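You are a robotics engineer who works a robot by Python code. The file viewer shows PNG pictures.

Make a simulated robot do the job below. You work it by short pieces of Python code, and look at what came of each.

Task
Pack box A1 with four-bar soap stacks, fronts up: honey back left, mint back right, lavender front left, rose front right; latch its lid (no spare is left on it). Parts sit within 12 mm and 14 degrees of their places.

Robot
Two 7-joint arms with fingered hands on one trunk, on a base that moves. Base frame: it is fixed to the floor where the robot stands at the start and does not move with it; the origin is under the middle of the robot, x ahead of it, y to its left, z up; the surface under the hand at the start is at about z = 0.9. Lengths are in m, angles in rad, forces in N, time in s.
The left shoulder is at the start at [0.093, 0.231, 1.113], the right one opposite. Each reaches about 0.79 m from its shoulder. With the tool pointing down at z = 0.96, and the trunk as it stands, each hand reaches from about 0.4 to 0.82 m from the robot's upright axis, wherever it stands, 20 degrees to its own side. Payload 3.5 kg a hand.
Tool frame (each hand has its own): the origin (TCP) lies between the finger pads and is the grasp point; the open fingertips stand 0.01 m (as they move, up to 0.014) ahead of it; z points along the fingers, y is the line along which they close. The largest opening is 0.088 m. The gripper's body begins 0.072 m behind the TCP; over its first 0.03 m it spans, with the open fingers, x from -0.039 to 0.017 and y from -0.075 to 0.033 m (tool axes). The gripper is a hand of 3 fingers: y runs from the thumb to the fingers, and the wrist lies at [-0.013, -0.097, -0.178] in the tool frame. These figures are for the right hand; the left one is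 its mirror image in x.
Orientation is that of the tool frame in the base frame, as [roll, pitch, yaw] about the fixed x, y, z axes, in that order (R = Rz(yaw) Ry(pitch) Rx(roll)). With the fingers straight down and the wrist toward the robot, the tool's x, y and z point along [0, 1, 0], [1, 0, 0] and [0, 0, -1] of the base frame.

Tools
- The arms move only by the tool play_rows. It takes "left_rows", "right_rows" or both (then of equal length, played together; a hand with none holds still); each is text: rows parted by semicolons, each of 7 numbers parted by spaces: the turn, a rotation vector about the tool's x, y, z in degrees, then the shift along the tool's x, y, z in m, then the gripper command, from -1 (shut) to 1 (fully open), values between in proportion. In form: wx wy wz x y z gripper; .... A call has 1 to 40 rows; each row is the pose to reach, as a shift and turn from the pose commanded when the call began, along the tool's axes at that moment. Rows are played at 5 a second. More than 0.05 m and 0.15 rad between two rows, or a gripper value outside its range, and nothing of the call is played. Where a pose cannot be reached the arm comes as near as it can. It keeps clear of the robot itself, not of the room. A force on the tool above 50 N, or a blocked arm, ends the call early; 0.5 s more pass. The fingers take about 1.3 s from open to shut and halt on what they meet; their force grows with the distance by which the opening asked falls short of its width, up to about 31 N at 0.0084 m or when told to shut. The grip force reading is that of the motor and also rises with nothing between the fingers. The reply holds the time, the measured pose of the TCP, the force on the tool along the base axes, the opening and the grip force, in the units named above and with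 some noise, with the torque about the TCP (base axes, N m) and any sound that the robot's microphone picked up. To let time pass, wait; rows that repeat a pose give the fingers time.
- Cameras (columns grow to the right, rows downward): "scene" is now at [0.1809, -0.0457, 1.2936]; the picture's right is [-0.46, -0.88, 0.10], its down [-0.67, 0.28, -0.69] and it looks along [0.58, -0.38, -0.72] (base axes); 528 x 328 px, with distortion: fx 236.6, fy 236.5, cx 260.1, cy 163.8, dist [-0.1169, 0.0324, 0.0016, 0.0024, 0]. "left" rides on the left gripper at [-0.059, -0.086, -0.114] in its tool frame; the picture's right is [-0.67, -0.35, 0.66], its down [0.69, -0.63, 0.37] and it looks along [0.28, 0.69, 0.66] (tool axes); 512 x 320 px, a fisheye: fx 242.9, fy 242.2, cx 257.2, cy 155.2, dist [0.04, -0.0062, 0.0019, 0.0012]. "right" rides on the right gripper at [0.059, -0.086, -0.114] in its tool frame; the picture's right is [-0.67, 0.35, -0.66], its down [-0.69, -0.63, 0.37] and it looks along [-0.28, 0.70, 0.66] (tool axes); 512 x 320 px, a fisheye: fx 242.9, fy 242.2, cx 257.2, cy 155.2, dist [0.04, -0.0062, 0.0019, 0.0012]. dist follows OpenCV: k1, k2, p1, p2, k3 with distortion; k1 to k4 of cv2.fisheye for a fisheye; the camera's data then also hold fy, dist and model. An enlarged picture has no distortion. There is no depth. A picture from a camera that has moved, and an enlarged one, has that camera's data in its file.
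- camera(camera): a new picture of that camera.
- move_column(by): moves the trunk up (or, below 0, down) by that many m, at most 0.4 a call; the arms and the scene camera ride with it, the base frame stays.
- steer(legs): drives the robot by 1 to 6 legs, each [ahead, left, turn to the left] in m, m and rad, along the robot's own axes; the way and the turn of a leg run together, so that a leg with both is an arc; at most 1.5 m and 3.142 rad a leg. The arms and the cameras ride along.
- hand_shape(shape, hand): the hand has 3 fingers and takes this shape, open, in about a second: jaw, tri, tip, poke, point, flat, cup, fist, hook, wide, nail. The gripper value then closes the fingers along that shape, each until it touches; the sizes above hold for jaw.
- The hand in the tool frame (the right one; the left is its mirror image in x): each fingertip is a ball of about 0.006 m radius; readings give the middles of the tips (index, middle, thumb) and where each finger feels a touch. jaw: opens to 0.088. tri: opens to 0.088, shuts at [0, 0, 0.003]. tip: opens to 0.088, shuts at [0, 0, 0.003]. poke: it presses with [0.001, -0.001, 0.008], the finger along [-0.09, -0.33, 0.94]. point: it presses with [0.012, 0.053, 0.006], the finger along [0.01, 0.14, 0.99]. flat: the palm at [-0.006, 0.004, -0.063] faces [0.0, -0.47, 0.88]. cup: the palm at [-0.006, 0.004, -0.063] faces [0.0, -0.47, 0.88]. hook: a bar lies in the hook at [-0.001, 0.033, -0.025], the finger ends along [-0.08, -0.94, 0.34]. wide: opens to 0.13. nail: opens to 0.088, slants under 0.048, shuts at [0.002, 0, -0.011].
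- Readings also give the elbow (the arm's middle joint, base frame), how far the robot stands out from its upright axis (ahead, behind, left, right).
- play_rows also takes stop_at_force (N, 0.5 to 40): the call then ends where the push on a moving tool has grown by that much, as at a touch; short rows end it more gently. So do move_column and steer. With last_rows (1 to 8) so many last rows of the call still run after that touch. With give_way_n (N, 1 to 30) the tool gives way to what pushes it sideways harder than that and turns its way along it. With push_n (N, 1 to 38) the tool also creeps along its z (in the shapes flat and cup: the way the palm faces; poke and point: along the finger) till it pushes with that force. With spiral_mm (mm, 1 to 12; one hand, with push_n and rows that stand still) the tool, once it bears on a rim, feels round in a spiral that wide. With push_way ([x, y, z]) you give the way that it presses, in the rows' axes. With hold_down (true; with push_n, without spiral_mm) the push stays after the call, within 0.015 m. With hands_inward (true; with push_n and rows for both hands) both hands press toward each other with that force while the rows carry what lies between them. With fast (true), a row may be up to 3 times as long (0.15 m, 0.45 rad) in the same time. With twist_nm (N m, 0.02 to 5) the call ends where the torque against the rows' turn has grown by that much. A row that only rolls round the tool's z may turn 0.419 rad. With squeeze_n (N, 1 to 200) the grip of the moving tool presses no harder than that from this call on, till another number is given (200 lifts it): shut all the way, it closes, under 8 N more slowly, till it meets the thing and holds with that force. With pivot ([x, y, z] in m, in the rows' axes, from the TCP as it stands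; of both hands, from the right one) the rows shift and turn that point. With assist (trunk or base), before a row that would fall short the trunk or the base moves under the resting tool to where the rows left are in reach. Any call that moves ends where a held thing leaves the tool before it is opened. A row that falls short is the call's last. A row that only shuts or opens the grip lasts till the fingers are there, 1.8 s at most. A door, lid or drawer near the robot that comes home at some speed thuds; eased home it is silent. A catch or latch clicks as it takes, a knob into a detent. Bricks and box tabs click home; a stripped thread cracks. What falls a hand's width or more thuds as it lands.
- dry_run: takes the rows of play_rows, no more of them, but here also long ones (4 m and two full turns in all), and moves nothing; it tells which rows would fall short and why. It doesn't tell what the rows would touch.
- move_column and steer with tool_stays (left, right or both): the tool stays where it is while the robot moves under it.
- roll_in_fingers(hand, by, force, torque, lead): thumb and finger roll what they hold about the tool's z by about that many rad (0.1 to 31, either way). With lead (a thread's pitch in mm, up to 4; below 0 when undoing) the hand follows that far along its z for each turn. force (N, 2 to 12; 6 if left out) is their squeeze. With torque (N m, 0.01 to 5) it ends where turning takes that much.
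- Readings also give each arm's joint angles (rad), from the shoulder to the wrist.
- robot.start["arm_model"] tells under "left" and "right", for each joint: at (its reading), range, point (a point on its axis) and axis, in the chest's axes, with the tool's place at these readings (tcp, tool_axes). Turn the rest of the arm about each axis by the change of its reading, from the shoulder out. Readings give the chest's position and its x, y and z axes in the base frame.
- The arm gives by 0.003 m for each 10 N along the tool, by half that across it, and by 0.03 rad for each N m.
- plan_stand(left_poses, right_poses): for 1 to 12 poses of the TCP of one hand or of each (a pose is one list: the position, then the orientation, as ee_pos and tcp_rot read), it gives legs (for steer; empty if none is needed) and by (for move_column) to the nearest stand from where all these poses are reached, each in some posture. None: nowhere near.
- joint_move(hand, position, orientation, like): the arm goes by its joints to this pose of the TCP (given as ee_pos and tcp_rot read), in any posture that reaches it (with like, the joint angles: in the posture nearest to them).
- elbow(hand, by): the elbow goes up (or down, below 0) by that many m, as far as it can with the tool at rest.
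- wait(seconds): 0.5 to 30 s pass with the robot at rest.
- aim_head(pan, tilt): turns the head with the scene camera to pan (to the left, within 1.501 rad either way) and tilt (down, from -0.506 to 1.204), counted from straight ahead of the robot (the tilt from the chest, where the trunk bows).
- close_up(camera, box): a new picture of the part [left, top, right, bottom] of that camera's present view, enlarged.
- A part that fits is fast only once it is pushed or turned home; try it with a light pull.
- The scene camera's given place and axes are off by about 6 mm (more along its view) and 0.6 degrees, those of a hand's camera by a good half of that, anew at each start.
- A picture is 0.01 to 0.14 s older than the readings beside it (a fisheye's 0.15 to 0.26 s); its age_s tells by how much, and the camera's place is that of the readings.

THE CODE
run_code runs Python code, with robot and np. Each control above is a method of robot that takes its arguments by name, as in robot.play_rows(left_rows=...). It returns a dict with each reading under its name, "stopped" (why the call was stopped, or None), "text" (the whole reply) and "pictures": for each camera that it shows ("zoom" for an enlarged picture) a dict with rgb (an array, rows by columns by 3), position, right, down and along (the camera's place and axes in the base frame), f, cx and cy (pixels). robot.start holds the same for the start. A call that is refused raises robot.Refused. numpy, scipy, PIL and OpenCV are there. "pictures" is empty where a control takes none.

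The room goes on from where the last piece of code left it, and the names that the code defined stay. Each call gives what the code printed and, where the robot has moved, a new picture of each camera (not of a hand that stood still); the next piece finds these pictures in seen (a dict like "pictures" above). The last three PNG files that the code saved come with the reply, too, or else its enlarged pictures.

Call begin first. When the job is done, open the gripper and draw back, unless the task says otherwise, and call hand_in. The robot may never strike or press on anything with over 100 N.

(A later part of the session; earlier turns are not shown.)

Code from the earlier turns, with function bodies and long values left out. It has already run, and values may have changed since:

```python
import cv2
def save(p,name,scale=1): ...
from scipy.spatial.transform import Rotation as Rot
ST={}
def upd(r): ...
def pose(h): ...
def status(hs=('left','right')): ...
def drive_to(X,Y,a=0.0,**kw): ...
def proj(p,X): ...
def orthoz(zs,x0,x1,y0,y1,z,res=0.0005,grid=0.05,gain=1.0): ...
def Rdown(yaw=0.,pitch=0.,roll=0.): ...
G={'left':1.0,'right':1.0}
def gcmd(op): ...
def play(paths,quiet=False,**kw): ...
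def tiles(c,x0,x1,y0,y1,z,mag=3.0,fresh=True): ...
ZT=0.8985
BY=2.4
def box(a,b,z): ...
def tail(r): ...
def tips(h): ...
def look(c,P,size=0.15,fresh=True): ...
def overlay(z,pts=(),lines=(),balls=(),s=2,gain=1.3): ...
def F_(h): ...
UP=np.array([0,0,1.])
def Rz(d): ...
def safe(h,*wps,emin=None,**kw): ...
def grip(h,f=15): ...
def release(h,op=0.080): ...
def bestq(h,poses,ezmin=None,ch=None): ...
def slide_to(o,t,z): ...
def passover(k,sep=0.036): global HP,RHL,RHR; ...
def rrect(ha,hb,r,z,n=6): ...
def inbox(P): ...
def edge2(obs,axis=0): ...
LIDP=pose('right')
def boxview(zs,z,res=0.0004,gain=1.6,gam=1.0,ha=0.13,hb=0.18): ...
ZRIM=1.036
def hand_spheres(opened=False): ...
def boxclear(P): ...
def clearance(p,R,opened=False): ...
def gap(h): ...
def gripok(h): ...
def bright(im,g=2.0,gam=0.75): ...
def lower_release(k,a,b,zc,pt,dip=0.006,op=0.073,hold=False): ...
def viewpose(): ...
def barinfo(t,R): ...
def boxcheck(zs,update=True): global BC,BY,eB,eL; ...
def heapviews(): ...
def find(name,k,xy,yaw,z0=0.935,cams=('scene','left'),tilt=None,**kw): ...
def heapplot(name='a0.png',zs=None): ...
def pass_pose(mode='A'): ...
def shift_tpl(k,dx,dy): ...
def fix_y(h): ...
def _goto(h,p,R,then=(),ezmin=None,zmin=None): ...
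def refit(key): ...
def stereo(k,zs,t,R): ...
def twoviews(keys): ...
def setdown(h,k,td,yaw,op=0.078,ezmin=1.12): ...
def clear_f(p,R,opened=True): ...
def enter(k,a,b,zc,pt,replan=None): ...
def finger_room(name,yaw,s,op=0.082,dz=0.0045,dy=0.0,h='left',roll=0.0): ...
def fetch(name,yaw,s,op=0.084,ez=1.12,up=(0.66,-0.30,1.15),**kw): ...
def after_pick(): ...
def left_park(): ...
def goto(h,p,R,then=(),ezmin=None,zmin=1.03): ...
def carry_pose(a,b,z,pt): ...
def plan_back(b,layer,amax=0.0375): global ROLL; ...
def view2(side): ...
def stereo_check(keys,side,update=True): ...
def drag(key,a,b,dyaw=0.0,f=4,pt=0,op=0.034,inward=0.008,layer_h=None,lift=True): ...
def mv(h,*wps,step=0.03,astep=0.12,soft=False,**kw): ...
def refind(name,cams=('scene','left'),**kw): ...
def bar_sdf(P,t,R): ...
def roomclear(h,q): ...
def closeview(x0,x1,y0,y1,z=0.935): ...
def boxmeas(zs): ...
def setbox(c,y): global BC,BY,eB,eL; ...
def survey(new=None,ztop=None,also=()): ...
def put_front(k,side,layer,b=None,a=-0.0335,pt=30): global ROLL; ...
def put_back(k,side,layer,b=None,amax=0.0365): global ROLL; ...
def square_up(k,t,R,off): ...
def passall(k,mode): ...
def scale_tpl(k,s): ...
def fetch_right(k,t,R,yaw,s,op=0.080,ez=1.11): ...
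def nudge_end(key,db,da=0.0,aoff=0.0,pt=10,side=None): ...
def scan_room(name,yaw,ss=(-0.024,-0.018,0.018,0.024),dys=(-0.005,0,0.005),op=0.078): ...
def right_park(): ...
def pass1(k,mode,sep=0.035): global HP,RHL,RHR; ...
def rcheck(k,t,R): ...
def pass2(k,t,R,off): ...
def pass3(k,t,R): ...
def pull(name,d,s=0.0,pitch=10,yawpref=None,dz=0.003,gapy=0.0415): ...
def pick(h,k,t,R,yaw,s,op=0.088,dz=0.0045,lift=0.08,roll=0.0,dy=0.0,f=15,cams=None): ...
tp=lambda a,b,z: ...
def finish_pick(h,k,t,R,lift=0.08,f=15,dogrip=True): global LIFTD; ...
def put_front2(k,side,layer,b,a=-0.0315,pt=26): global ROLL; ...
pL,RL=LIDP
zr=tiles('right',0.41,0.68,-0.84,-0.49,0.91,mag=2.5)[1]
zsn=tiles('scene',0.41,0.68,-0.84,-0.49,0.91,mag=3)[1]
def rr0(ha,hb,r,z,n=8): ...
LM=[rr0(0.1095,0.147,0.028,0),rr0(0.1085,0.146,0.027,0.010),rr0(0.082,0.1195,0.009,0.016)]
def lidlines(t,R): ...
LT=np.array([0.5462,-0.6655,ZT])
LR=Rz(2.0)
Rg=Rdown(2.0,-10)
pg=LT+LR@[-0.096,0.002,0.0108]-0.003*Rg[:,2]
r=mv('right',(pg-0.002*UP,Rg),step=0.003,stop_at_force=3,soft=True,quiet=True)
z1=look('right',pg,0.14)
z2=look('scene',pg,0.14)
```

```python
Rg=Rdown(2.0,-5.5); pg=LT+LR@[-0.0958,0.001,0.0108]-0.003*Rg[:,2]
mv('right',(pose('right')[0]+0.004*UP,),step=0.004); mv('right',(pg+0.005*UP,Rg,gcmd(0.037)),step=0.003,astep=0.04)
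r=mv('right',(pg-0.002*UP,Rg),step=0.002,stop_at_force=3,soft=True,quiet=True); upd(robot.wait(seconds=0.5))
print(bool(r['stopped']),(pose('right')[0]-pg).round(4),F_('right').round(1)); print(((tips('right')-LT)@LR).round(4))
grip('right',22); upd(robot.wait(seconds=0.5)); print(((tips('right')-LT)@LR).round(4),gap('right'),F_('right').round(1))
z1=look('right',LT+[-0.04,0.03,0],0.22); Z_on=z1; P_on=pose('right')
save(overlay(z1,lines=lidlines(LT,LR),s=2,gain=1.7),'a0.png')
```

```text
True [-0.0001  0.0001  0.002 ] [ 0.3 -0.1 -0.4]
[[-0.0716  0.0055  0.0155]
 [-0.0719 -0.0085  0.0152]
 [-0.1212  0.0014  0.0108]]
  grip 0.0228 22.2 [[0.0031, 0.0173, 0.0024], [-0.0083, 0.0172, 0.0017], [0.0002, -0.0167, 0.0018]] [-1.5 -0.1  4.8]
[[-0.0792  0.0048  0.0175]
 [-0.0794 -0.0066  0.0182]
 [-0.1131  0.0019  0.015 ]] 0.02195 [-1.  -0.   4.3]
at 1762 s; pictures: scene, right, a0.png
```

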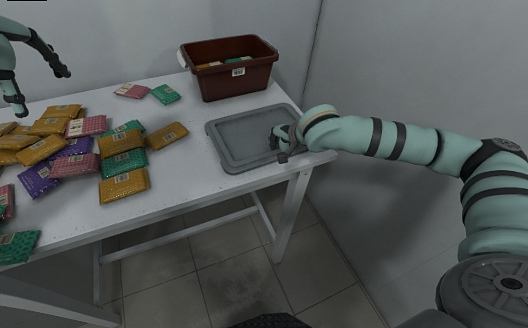

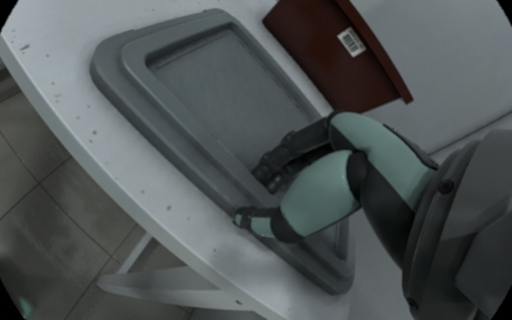

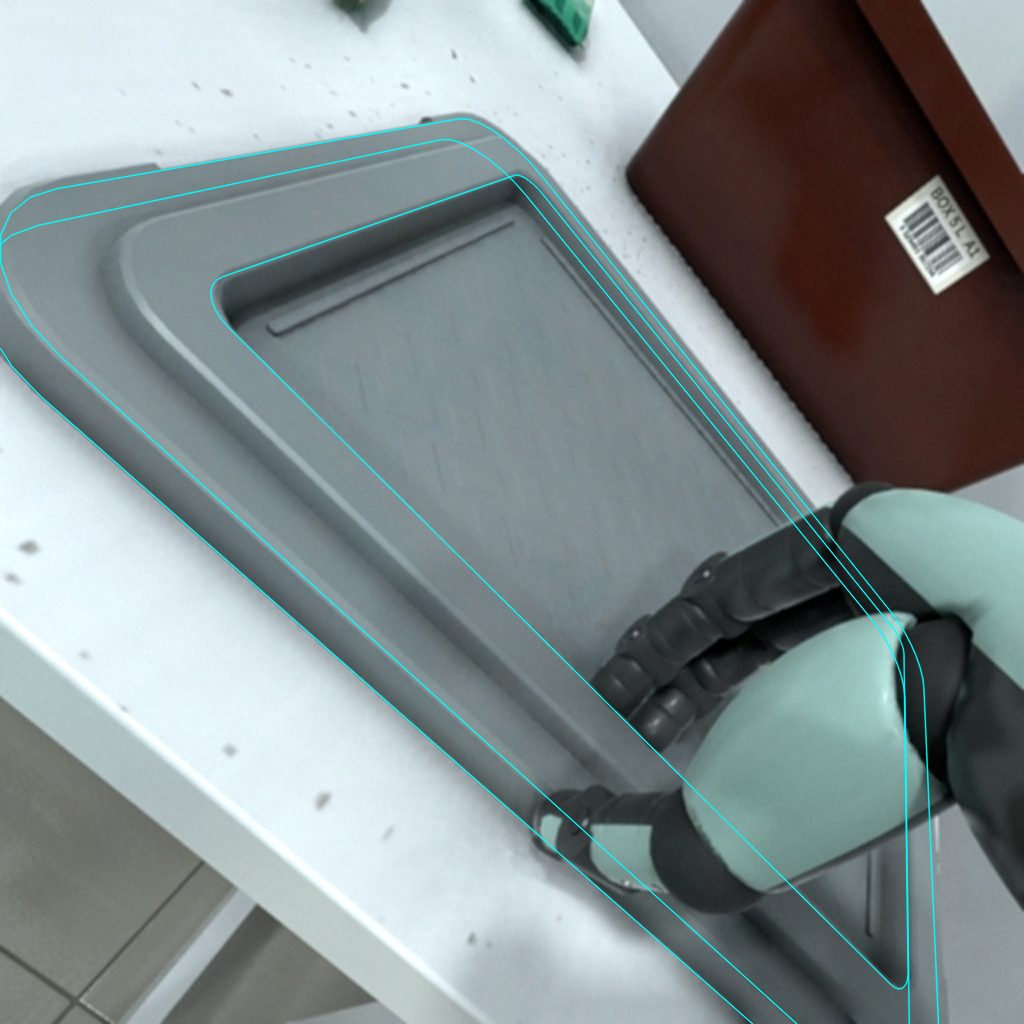

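```python
release('right',0.038)
Rg=Rdown(2.0,-8.5); pg=LT+LR@[-0.0955,0.001,0.0120]-0.003*Rg[:,2]
mv('right',(pg+0.005*UP,Rg,gcmd(0.036)),step=0.003,astep=0.04)
r=mv('right',(pg-0.004*UP,Rg),step=0.0015,stop_at_force=6,soft=True,quiet=True); upd(robot.wait(seconds=0.5))
print(bool(r['stopped']),(pose('right')[0]-pg).round(4),F_('right').round(1)); print(((tips('right')-LT)@LR).round(4))
p,R=pose('right'); wy=[float(v) for v in R.T@[0,0,-1]]
r=play({'right':[(p,R,G['right'])]*6},push_n=6,push_way=wy); print(((tips('right')-LT)@LR).round(4),F_('right').round(1),{k:v for k,v in ST.items() if 'right' in k and 'touch' in k})
grip('right',20); upd(robot.wait(seconds=0.5)); print(((tips('right')-LT)@LR).round(4),gap('right'),F_('right').round(1),{k:v for k,v in ST.items() if 'right' in k and 'touch' in k})
z1=look('right',LT+[-0.04,0.03,0],0.22)
save(overlay(z1,lines=lidlines(LT,LR),s=2,gain=1.7),'a0.png')
```

```text
True [-0.0001 -0.0001 -0.0001] [-0.2 -0.1  2.3]
[[-0.0717  0.0054  0.0141]
 [-0.072  -0.008   0.016 ]
 [-0.1199  0.0011  0.0083]]
[[-0.0722  0.0063  0.016 ]
 [-0.0722 -0.0077  0.0162]
 [-0.1201  0.0014  0.0085]] [-1.1  1.3  7.8] {'right_touch': [[0.008, 0.0247, 0.0094], [-0.0071, 0.0233, 0.0092], [0.0034, -0.0279, 0.0104]]}
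  grip 0.0237 20.2 [[0.0053, 0.0158, 0.003], [-0.0099, 0.0166, 0.0019], [0.0003, -0.0192, 0.0023]] [0.3 1.  8.1]
[[-0.0791  0.0074  0.0168]
 [-0.0782 -0.0071  0.0163]
 [-0.1138  0.0024  0.0122]] 0.0234 [0.3 0.5 8. ] {'right_touch': [[0.0051, 0.0128, 0.0054], [-0.0098, 0.0127, 0.0041], [-0.0001, -0.0152, 0.0033]]}
at 1773 s; pictures: scene, right, a0.png
```

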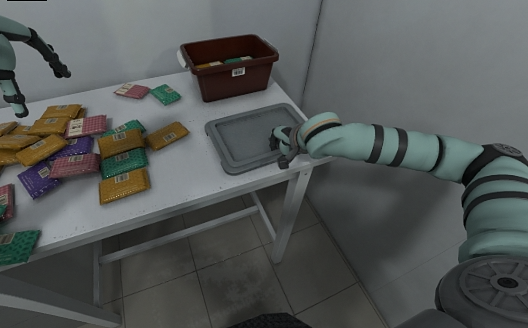

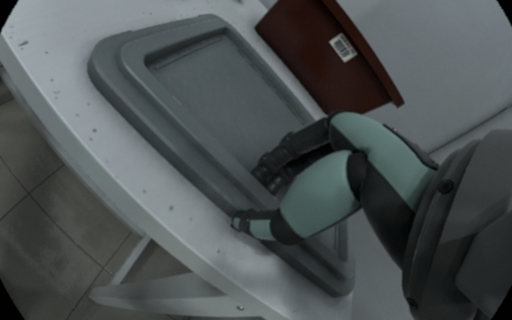

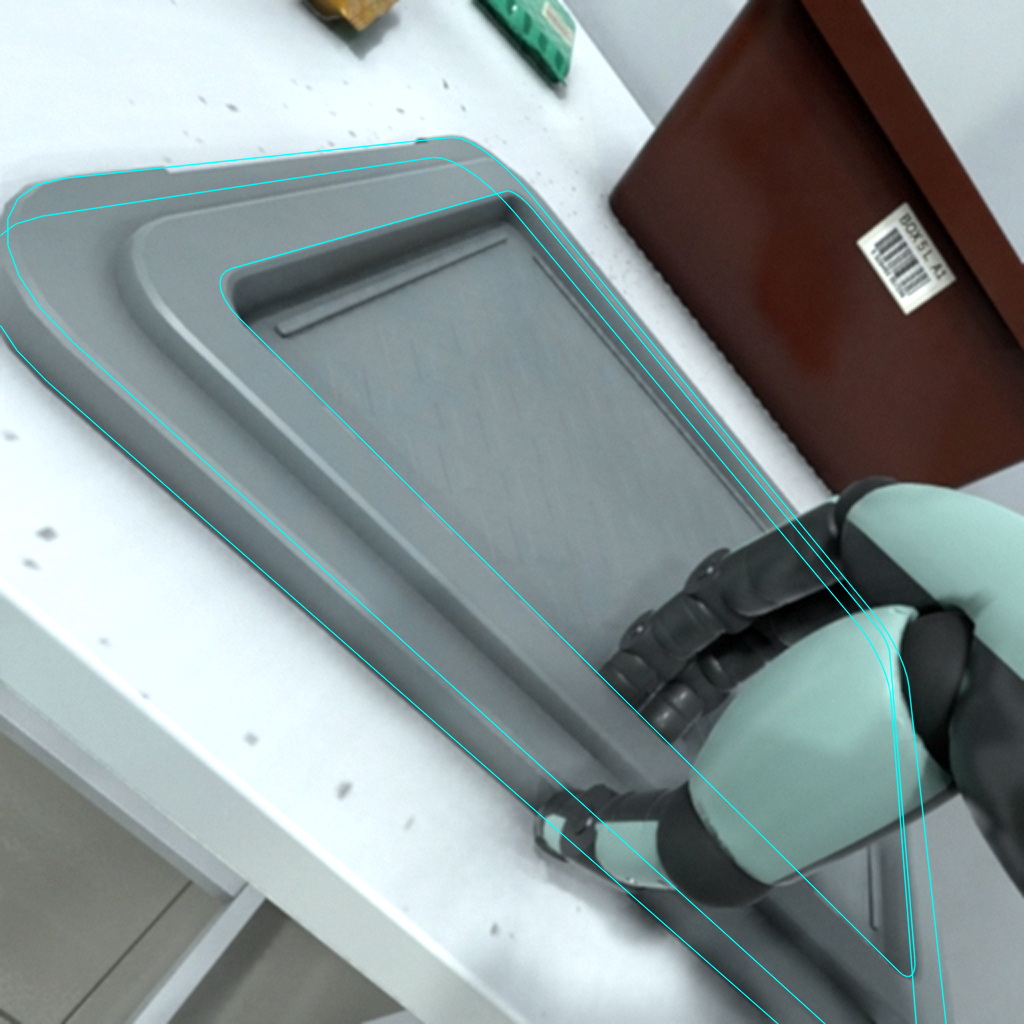

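```python
p0,R0=pose('right'); IHL=(R0.T@(LT-p0),R0.T@LR)
r=mv('right',(p0+0.012*UP,Rdown(2.0,-10)),(p0+0.03*UP,Rdown(2.0,-11)),step=0.003,soft=True); upd(robot.wait(seconds=1.0))
print(r['stopped'],gap('right'),F_('right').round(1),ST['right_touch'],ST['right_grasp_force'])
def lidw():
    p,R=pose('right'); return p+R@IHL[0],R@IHL[1]
t,R=lidw(); z1=look('right',t+[-0.04,0.03,0],0.24); z2=look('scene',t,0.33)
save(overlay(z1,lines=lidlines(t,R),s=2,gain=1.7),'a0.png'); save(overlay(z2,lines=lidlines(t,R),s=2,gain=1.5),'a1.png')
```

```text
None 0.0229 [-0.  -0.4 -1.1] [[0.0067, 0.0131, 0.0035], [-0.0091, 0.0125, 0.0035], [0.002, -0.015, 0.003]] 20.1
at 1779 s; pictures: scene, right, a0.png, a1.png
```

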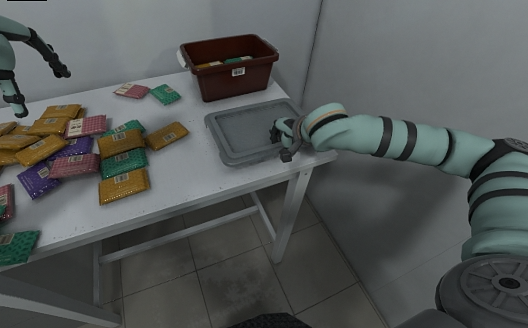

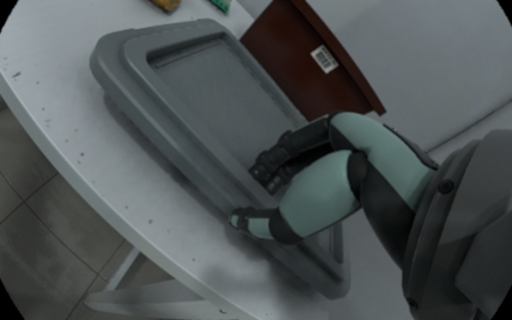

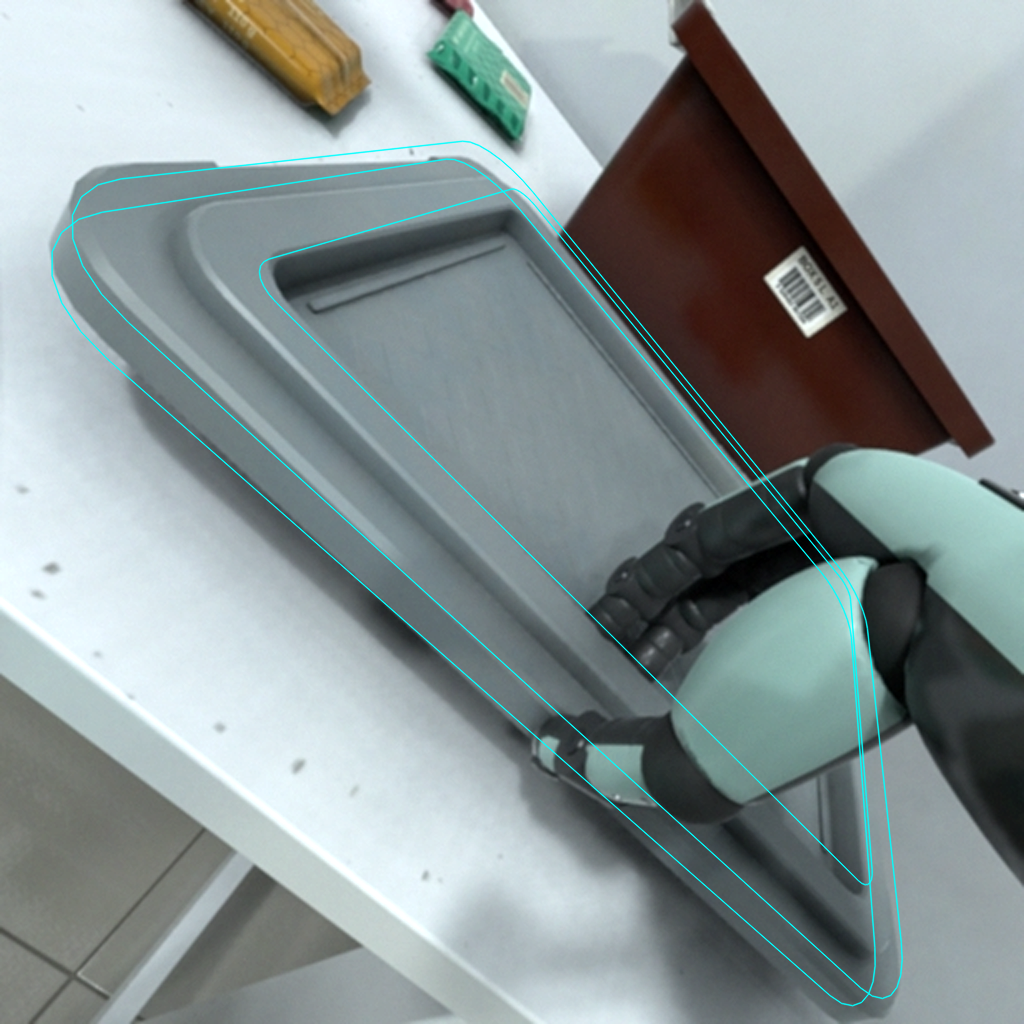

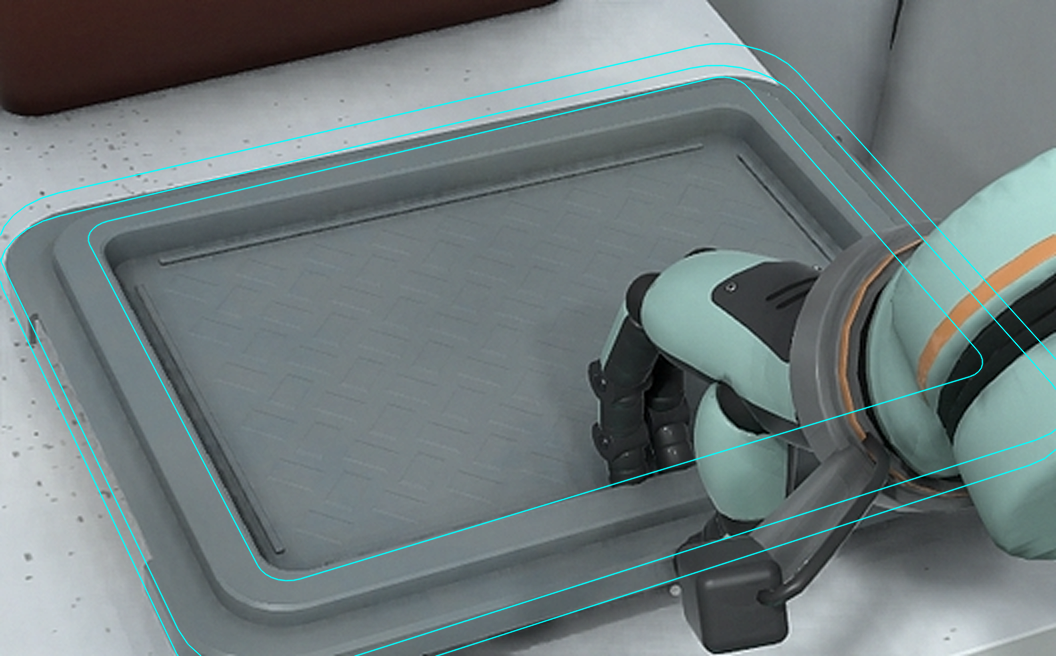

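```python
from scipy.optimize import minimize
from scipy.ndimage import map_coordinates
def dens(c,step=0.003):
    o=[]
    for p,q in zip(c[:-1],c[1:]):
        n=max(1,int(np.linalg.norm(q-p)/step)); o+=[(p+(q-p)*(i+0.5)/n,(q-p)/max(np.linalg.norm(q-p),1e-9)) for i in range(n)]
    return np.array([x[0] for x in o]),np.array([x[1] for x in o])
E1=dens(LM[2]); E2=dens(LM[1]); E0=dens(LM[0])
def lidfit(zs,t,R,coarse=True,piv=np.array([-0.096,0,0.012])):
    D=[]
    for z in zs:
        g=np.log(z['rgb'].astype(np.float32).mean(2)+8); g=cv2.GaussianBlur(g,(0,0),1.1); gy,gx=np.gradient(g)
        c=R.T@(z['position']-t); P=[];T=[]
        for (p,d),kind in((E1,'in'),(E2,'top'),(E0,'bot')):
            n=np.c_[d[:,1],-d[:,0],0*d[:,0]]; facing=((c-p)*n).sum(1)>0
            m=np.ones(len(p),bool) if kind=='in' else (~facing if kind=='top' else facing)
            if kind!='in': m&=~((abs(p[:,0])<0.06)&(abs(p[:,1])>0.14))
            P.append(p[m]);T.append(d[m])
        D.append((z,gx,gy,np.vstack(P),np.vstack(T)))
    def pose_(x):
        dR=Rot.from_rotvec(np.radians(x[3:])).as_matrix(); return t+R@(piv-dR@piv+x[:3]/1000),R@dR
    def sc(x):
        t_,R_=pose_(x); s=0
        for z,gx,gy,P,T in D:
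            u=proj(z,t_+P@R_.T); v=proj(z,t_+(P+0.001*T)@R_.T)-u; v/=np.linalg.norm(v,axis=1)[:,None]+1e-9
            a=map_coordinates(gx,u[:,::-1].T,order=1); b=map_coordinates(gy,u[:,::-1].T,order=1)
            s+=np.tanh(abs(a*v[:,1]-b*v[:,0])/0.04).mean()
        return -s/len(D)+0.002*(x[:3]**2).sum()/4
    X=[np.array([0,0,0,r_,d_,0.]) for d_ in(np.arange(-2,9.1,0.5) if coarse else np.arange(-1.5,1.6,0.5)) for r_ in (np.arange(-4,4.1,0.5) if coarse else np.arange(-1,1.1,0.5))]
    S=np.array([sc(x) for x in X]); best=None
    for i in S.argsort()[:4]:
        o=minimize(sc,X[i],method='Nelder-Mead',options=dict(initial_simplex=np.vstack([X[i],X[i]+np.diag([1,1,1,.4,.4,.4])]),xatol=0.03,fatol=1e-4,maxfev=500))
        if best is None or o.fun<best.fun: best=o
    print('  lid fit',best.x.round(1),round(-best.fun,3)); return pose_(best.x)
def lidmeas(coarse=False,cams=('right','scene'),show=True):
    global IHL
    t,R=lidw(); zs=[look(c,t+R@[-0.04,0.03,0] if c=='right' else t,0.24 if c=='right' else 0.36) for c in cams]
    t,R=lidfit(zs,t,R,coarse); p,Rt=pose('right'); IHL=(Rt.T@(t-p),Rt.T@R)
    print('  lid',t.round(4),'rpy',Rot.from_matrix(R).as_euler('xyz',degrees=True).round(1),'in hand',(IHL[0]*1000).round(1))
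    if show:
        for i,z in enumerate(zs): save(overlay(z,lines=lidlines(t,R),s=2 if i else 1.5,gain=1.6),f'a{i}.png')
    return t,R
lidmeas(True,show=False); upd(robot.wait(seconds=6)); lidmeas(); print(ST['right_touch'],gap('right'))
```

```text
lid fit [-2.1 -0.   0.8  1.2  2.7 -0.5] 0.727
  lid [ 0.5435 -0.6668  0.9242] rpy [1.5 1.  1.4] in hand [-2.5 88.  35.1]
  lid fit [-0.1 -1.3  0.2 -1.8  0.9 -0.9] 0.725
  lid [ 0.5432 -0.6701  0.9227] rpy [-0.3  2.   0.5] in hand [-5.8 87.5 36.4]
[[0.0043, 0.0131, 0.0046], [-0.0088, 0.0129, 0.003], [-0.0011, -0.015, 0.0038]] 0.022549999999999997
at 1789 s; pictures: scene, a0.png, a1.png
```

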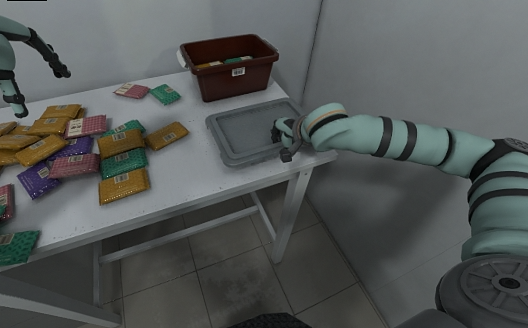

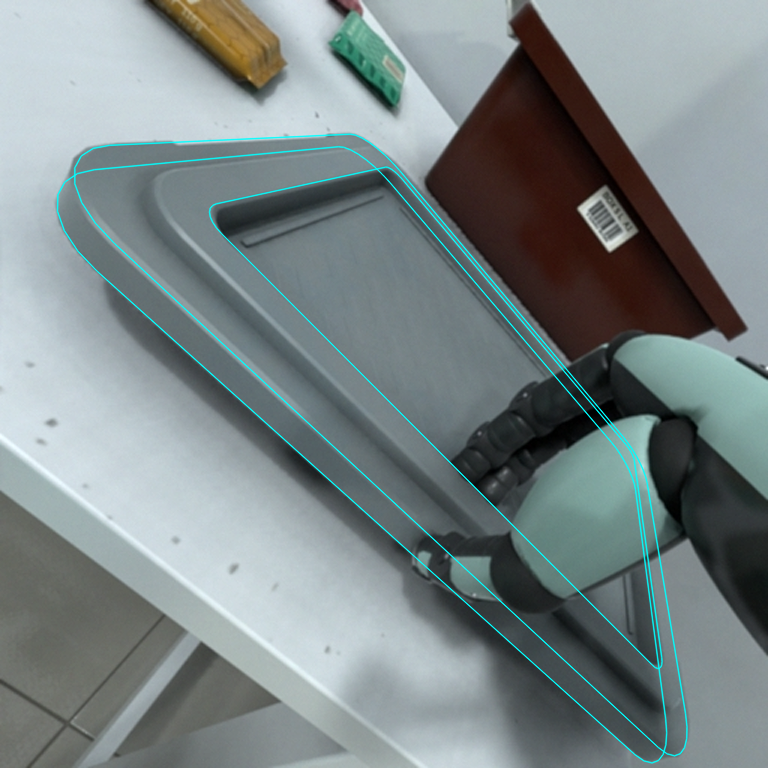

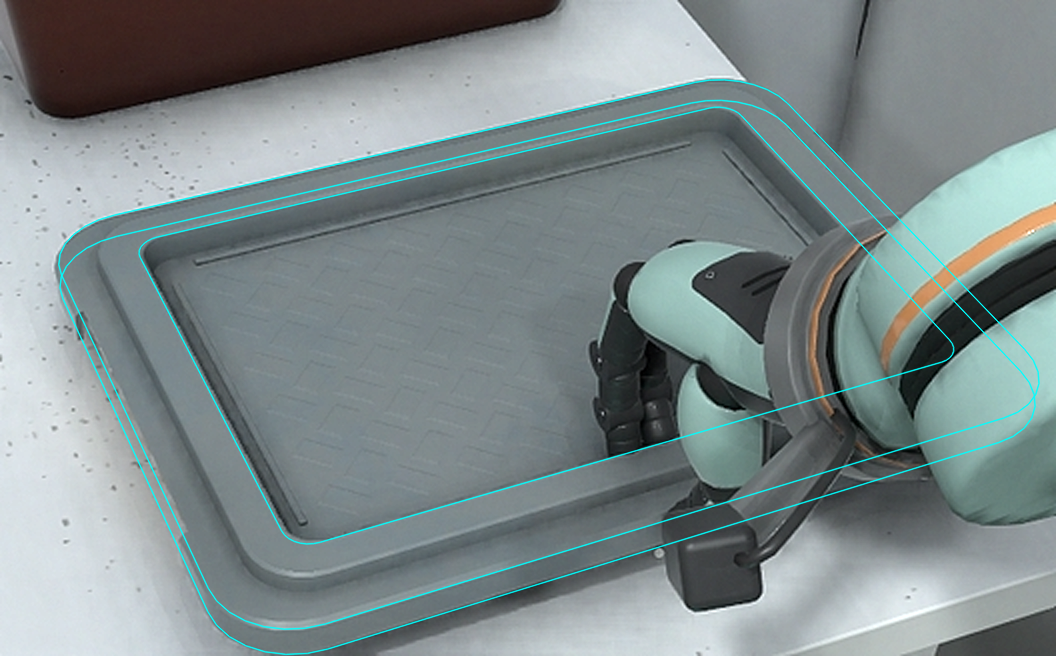

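```python
Rc=Rdown(2.0,-12.5)
r=mv('right',([0.455,-0.667,1.0],Rc),([0.48,-0.655,1.10],Rc),([0.545,-0.58,1.11],Rc),step=0.014); print(ST['right_touch'],gap('right')); status(['right'])
r=drive_to(0.155,-0.46,-0.12); status(); print(ST['right_touch'],gap('right'))
upd(robot.aim_head(pan=-0.2,tilt=0.55)); upd(robot.wait(seconds=0.5))
t,R=lidmeas()
```

```text
[[0.0026, 0.0129, 0.0033], [-0.0094, 0.0127, 0.0035], [-0.001, -0.0156, 0.0034]] 0.0224
right p [ 0.5427 -0.5798  1.1099] x [-0.04  1.   -0.  ] y [0.98 0.04 0.22] z [ 0.22  0.01 -0.98] F [ 0.8  0.2 -0.8] op 0.02 gf 19.2 elb [ 0.244 -0.818  1.177] q [ 1.42  0.99 -0.85  1.79  1.4  -1.65  1.45]
base [-0.0488 -0.3926 -0.0565] chest [-0.0357 -0.3945  1.1633] out [0.646, 0.264, 0.492, 0.479] trunk [-0.24, 0.214] t 1795.7 stopped None
left p [ 0.6675 -0.3777  1.19  ] x [ 0.44  0.9  -0.  ] y [ 0.9  -0.44 -0.  ] z [-0. -0. -1.] F [-0.7  0.9  0.2] op 0.0812 gf 0.2 elb [ 0.505 -0.089  1.227] q [ 1.56  1.08 -0.69  1.88  2.04 -2.    1.44]
right p [ 0.7338 -0.6895  1.1109] x [ 0.02  1.   -0.  ] y [ 0.98 -0.02  0.22] z [ 0.22 -0.01 -0.98] F [-1.2  0.6 -0.9] op 0.0201 gf 19.9 elb [ 0.42  -0.908  1.178] q [ 1.42  0.99 -0.85  1.79  1.4  -1.65  1.46]
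base [ 0.1531 -0.4695 -0.1195] chest [ 0.1655 -0.4681  1.1635] out [0.646, 0.259, 0.492, 0.479] trunk [-0.24, 0.214] t 1798.0 stopped None
[[0.0057, 0.0132, 0.0035], [-0.0102, 0.0143, 0.0023], [-0.0003, -0.0152, 0.0013]] 0.022000000000000002
  lid fit [ 0.7  1.3 -0.4  0.1  0.4  0.6] 0.702
  lid [ 0.8272 -0.6949  1.0935] rpy [-0.4  0.3 -2. ] in hand [-3.4 87.9 37.5]
at 1800 s; pictures: scene, right, left, a0.png, a1.png
```

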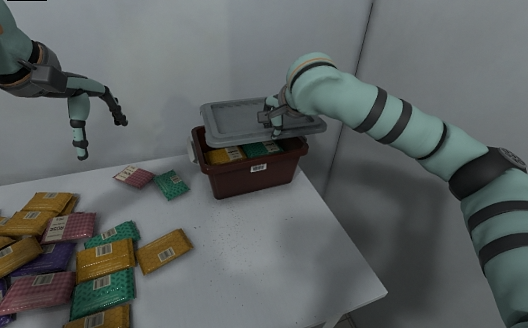

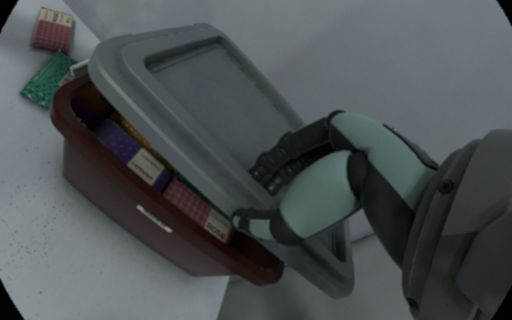

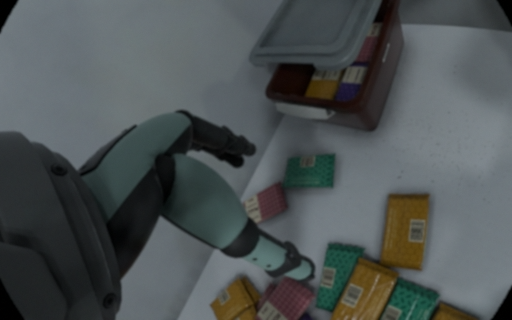

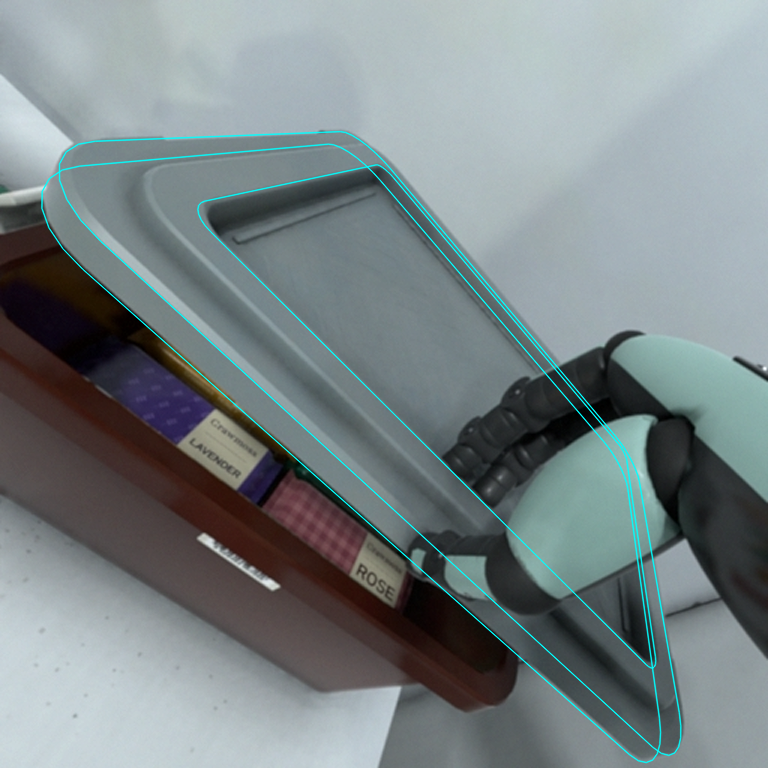

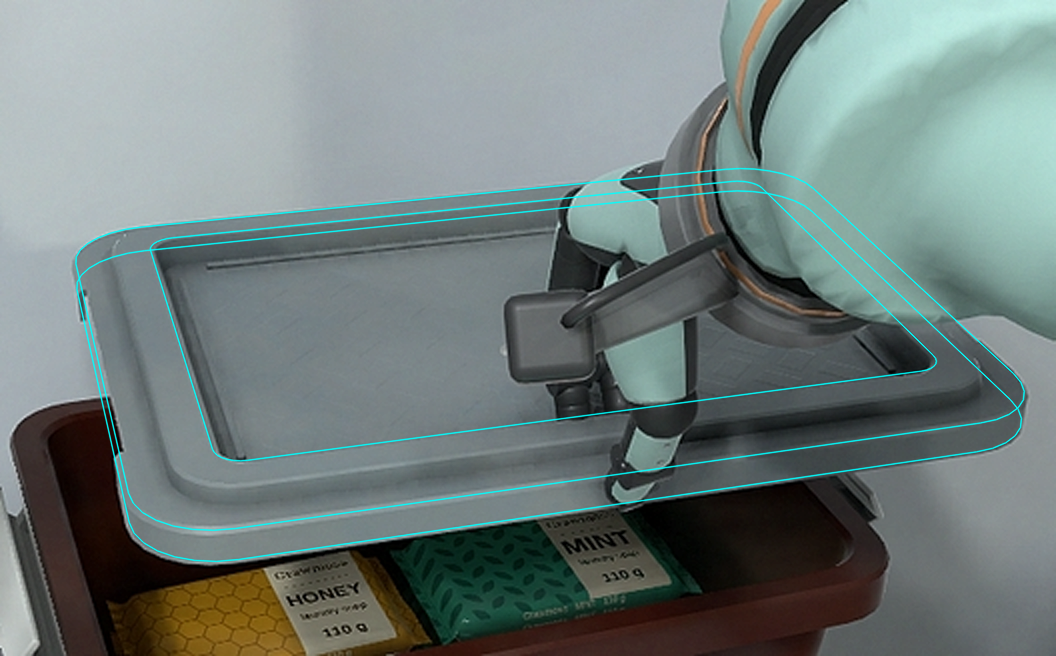

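```python
def lid_to(da,db,z,dyaw=0,pitch=0,roll=0,**kw):
    Rl=Rz(BY+dyaw)@Rot.from_euler('xy',[roll,pitch],degrees=True).as_matrix(); Rt=Rl@IHL[1].T; p=box(da,db,z)-Rt@IHL[0]
    return p,Rt
mv('right',lid_to(0,0,1.085),lid_to(0,0,1.052),step=0.01)
goto('left',np.array([0.80,-0.33,1.10]),Rdown(-60),ezmin=1.14)
upd(robot.wait(seconds=0.8))
def lidcheck(cams=('right','scene','left'),fit=True,t=None,R=None):
    global IHL
    if t is None: t,R=lidw()
    zs=[look(c,t+R@[-0.05,0.03,-0.01] if c=='right' else t,0.27 if c=='right' else 0.38) for c in cams]
    if fit: t,R=lidfit(zs,t,R,False)
    print('  lid in box coords',(inbox(t)*[1000,1000,1]).round(4),'rpy',(Rot.from_matrix(Rz(-BY)@R).as_euler('xyz',degrees=True)).round(1))
    for i,z in enumerate(zs):
        im=overlay(z,lines=lidlines(t,R),s=2,gain=1.6)
        for L in (rrect(0.104,0.142,0.024,ZRIM),rrect(0.104,0.142,0.024,ZRIM-0.018)): cv2.polylines(im,[(((proj(z,L)+0.5)*2-0.5)*16).astype(np.int32)],False,(255,255,0),1,cv2.LINE_AA,4)
        save(im,f'a{i}.png')
    return t,R
t,R=lidcheck(); status()
```

```text
lid fit [ 1.1 -0.3  0.4  0.6 -0.5  0.2] 0.638
  lid in box coords [0.6257 0.5516 1.0516] rpy [ 0.3 -0.6  0.2]
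left p [ 0.8006 -0.3303  1.1002] x [ 0.87  0.5  -0.  ] y [ 0.5  -0.87 -0.  ] z [-0.  0. -1.] F [-0.4 -0.6 -0.1] op 0.0812 gf 0.2 elb [ 0.526 -0.117  1.169] q [ 1.41  0.91 -0.67  1.17  2.1  -1.69  0.09]
right p [ 0.7401 -0.6638  1.0673] x [-0.04  1.   -0.  ] y [0.97 0.04 0.22] z [ 0.22  0.01 -0.97] F [-0.6  0.2 -1.5] op 0.0201 gf 19.9 elb [ 0.428 -0.898  1.145] q [ 1.35  0.91 -0.88  1.78  1.27 -1.55  1.41]
base [ 0.1529 -0.4694 -0.1195] chest [ 0.164  -0.4687  1.1641] out [0.678, 0.259, 0.467, 0.466] trunk [-0.24, 0.214] t 1806.6 stopped None
at 1807 s; pictures: scene, right, left, a0.png, a1.png, a2.png
```

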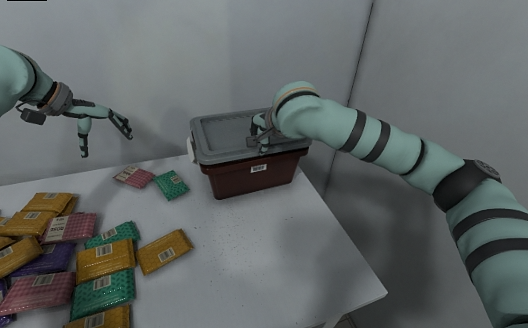

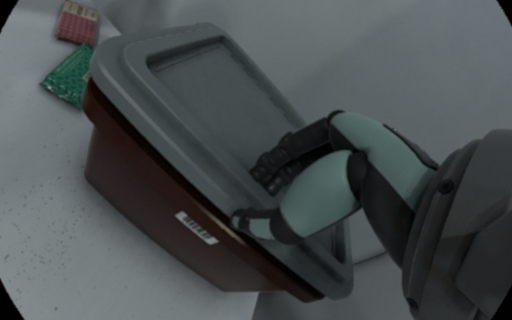

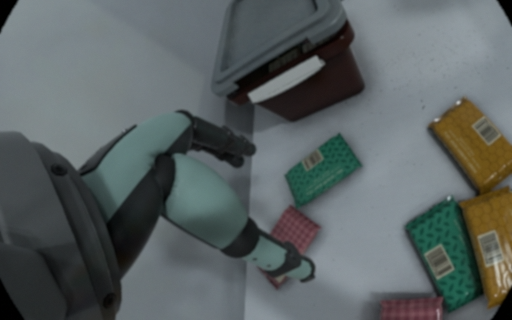

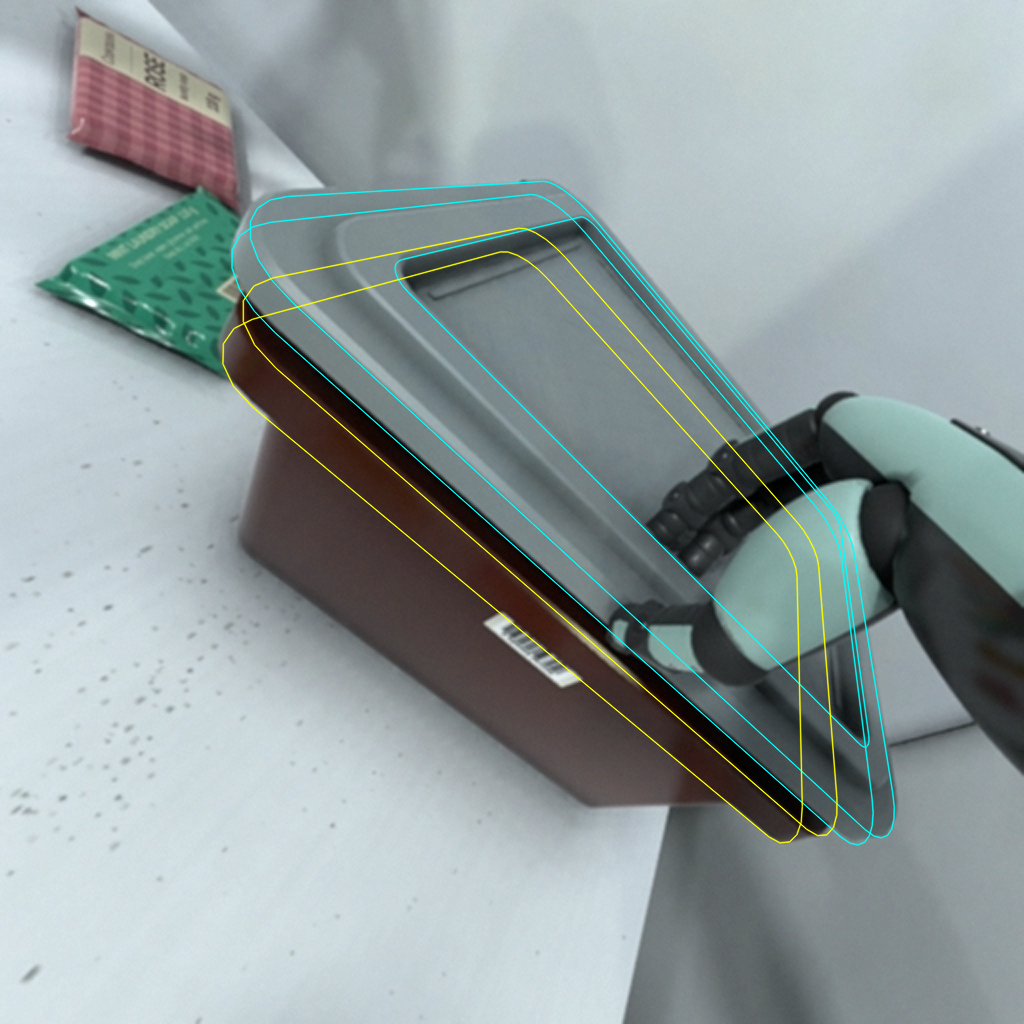

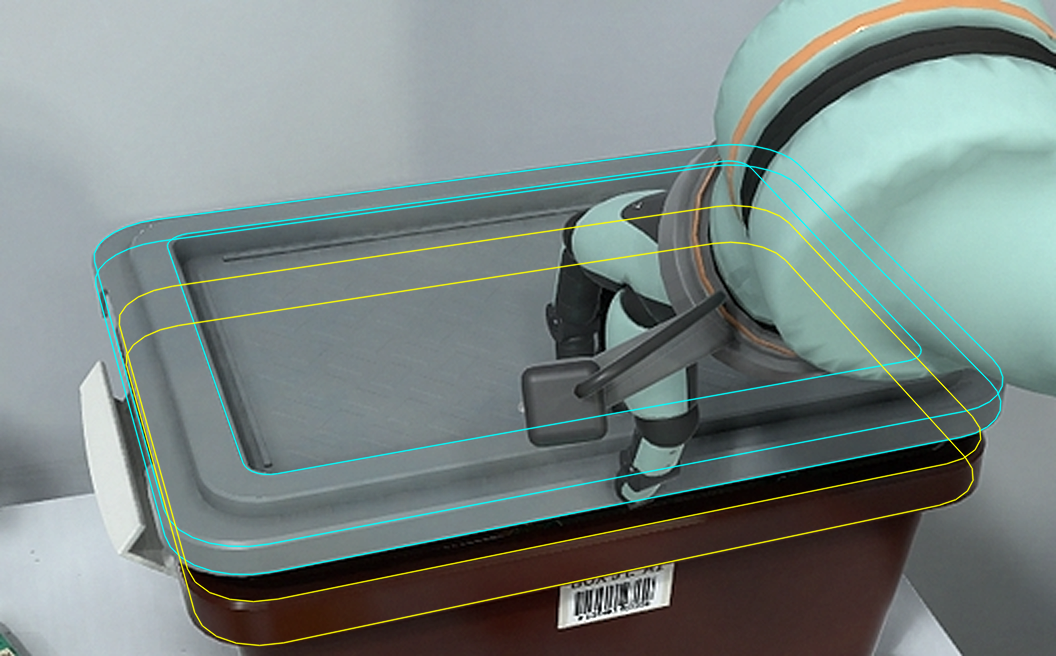

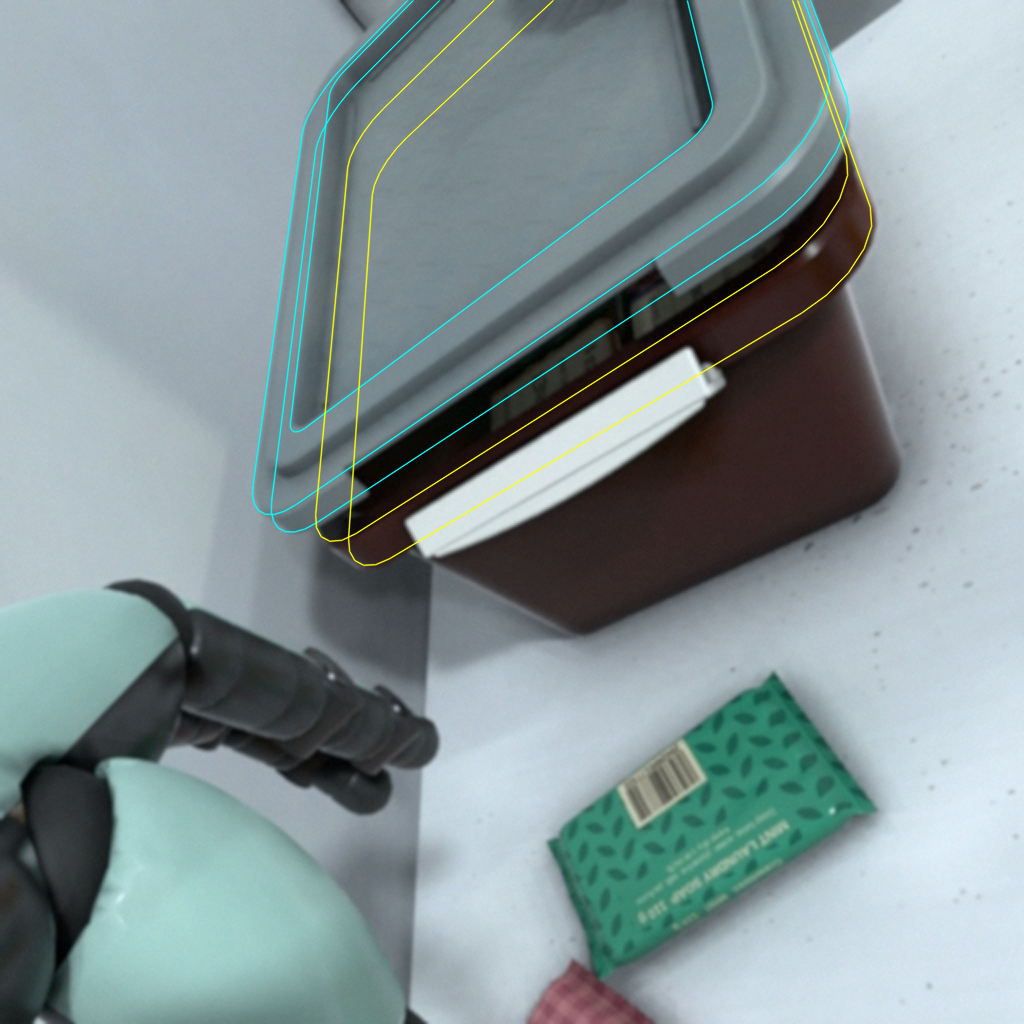

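```python
p,R=pose('right'); tgt=lid_to(-0.0004,-0.0004,1.024,pitch=0.3)
mv('right',lid_to(-0.0004,-0.0004,1.043,pitch=0.3),step=0.004)
r=mv('right',tgt,step=0.0015,stop_at_force=5,soft=True,quiet=True); upd(robot.wait(seconds=0.6))
print(bool(r['stopped']),tail(r),inbox(lidw()[0]).round(4),F_('right').round(1),ST['right_touch'])
t,R=lidcheck()
```

```text
False  [ 0.0002 -0.0011  1.0253] [-0.2 -1.   3.2] [[0.0052, 0.0125, 0.0036], [-0.0084, 0.0136, 0.0038], [-0.001, -0.0155, 0.003]]
  lid fit [-0.1 -0.3  0.3 -0.1 -0.2  0.3] 0.68
  lid in box coords [ 0.1162 -1.0316  1.0259] rpy [ 0.1 -0.1  0.3]
at 1814 s; pictures: scene, right, a0.png, a1.png, a2.png
```

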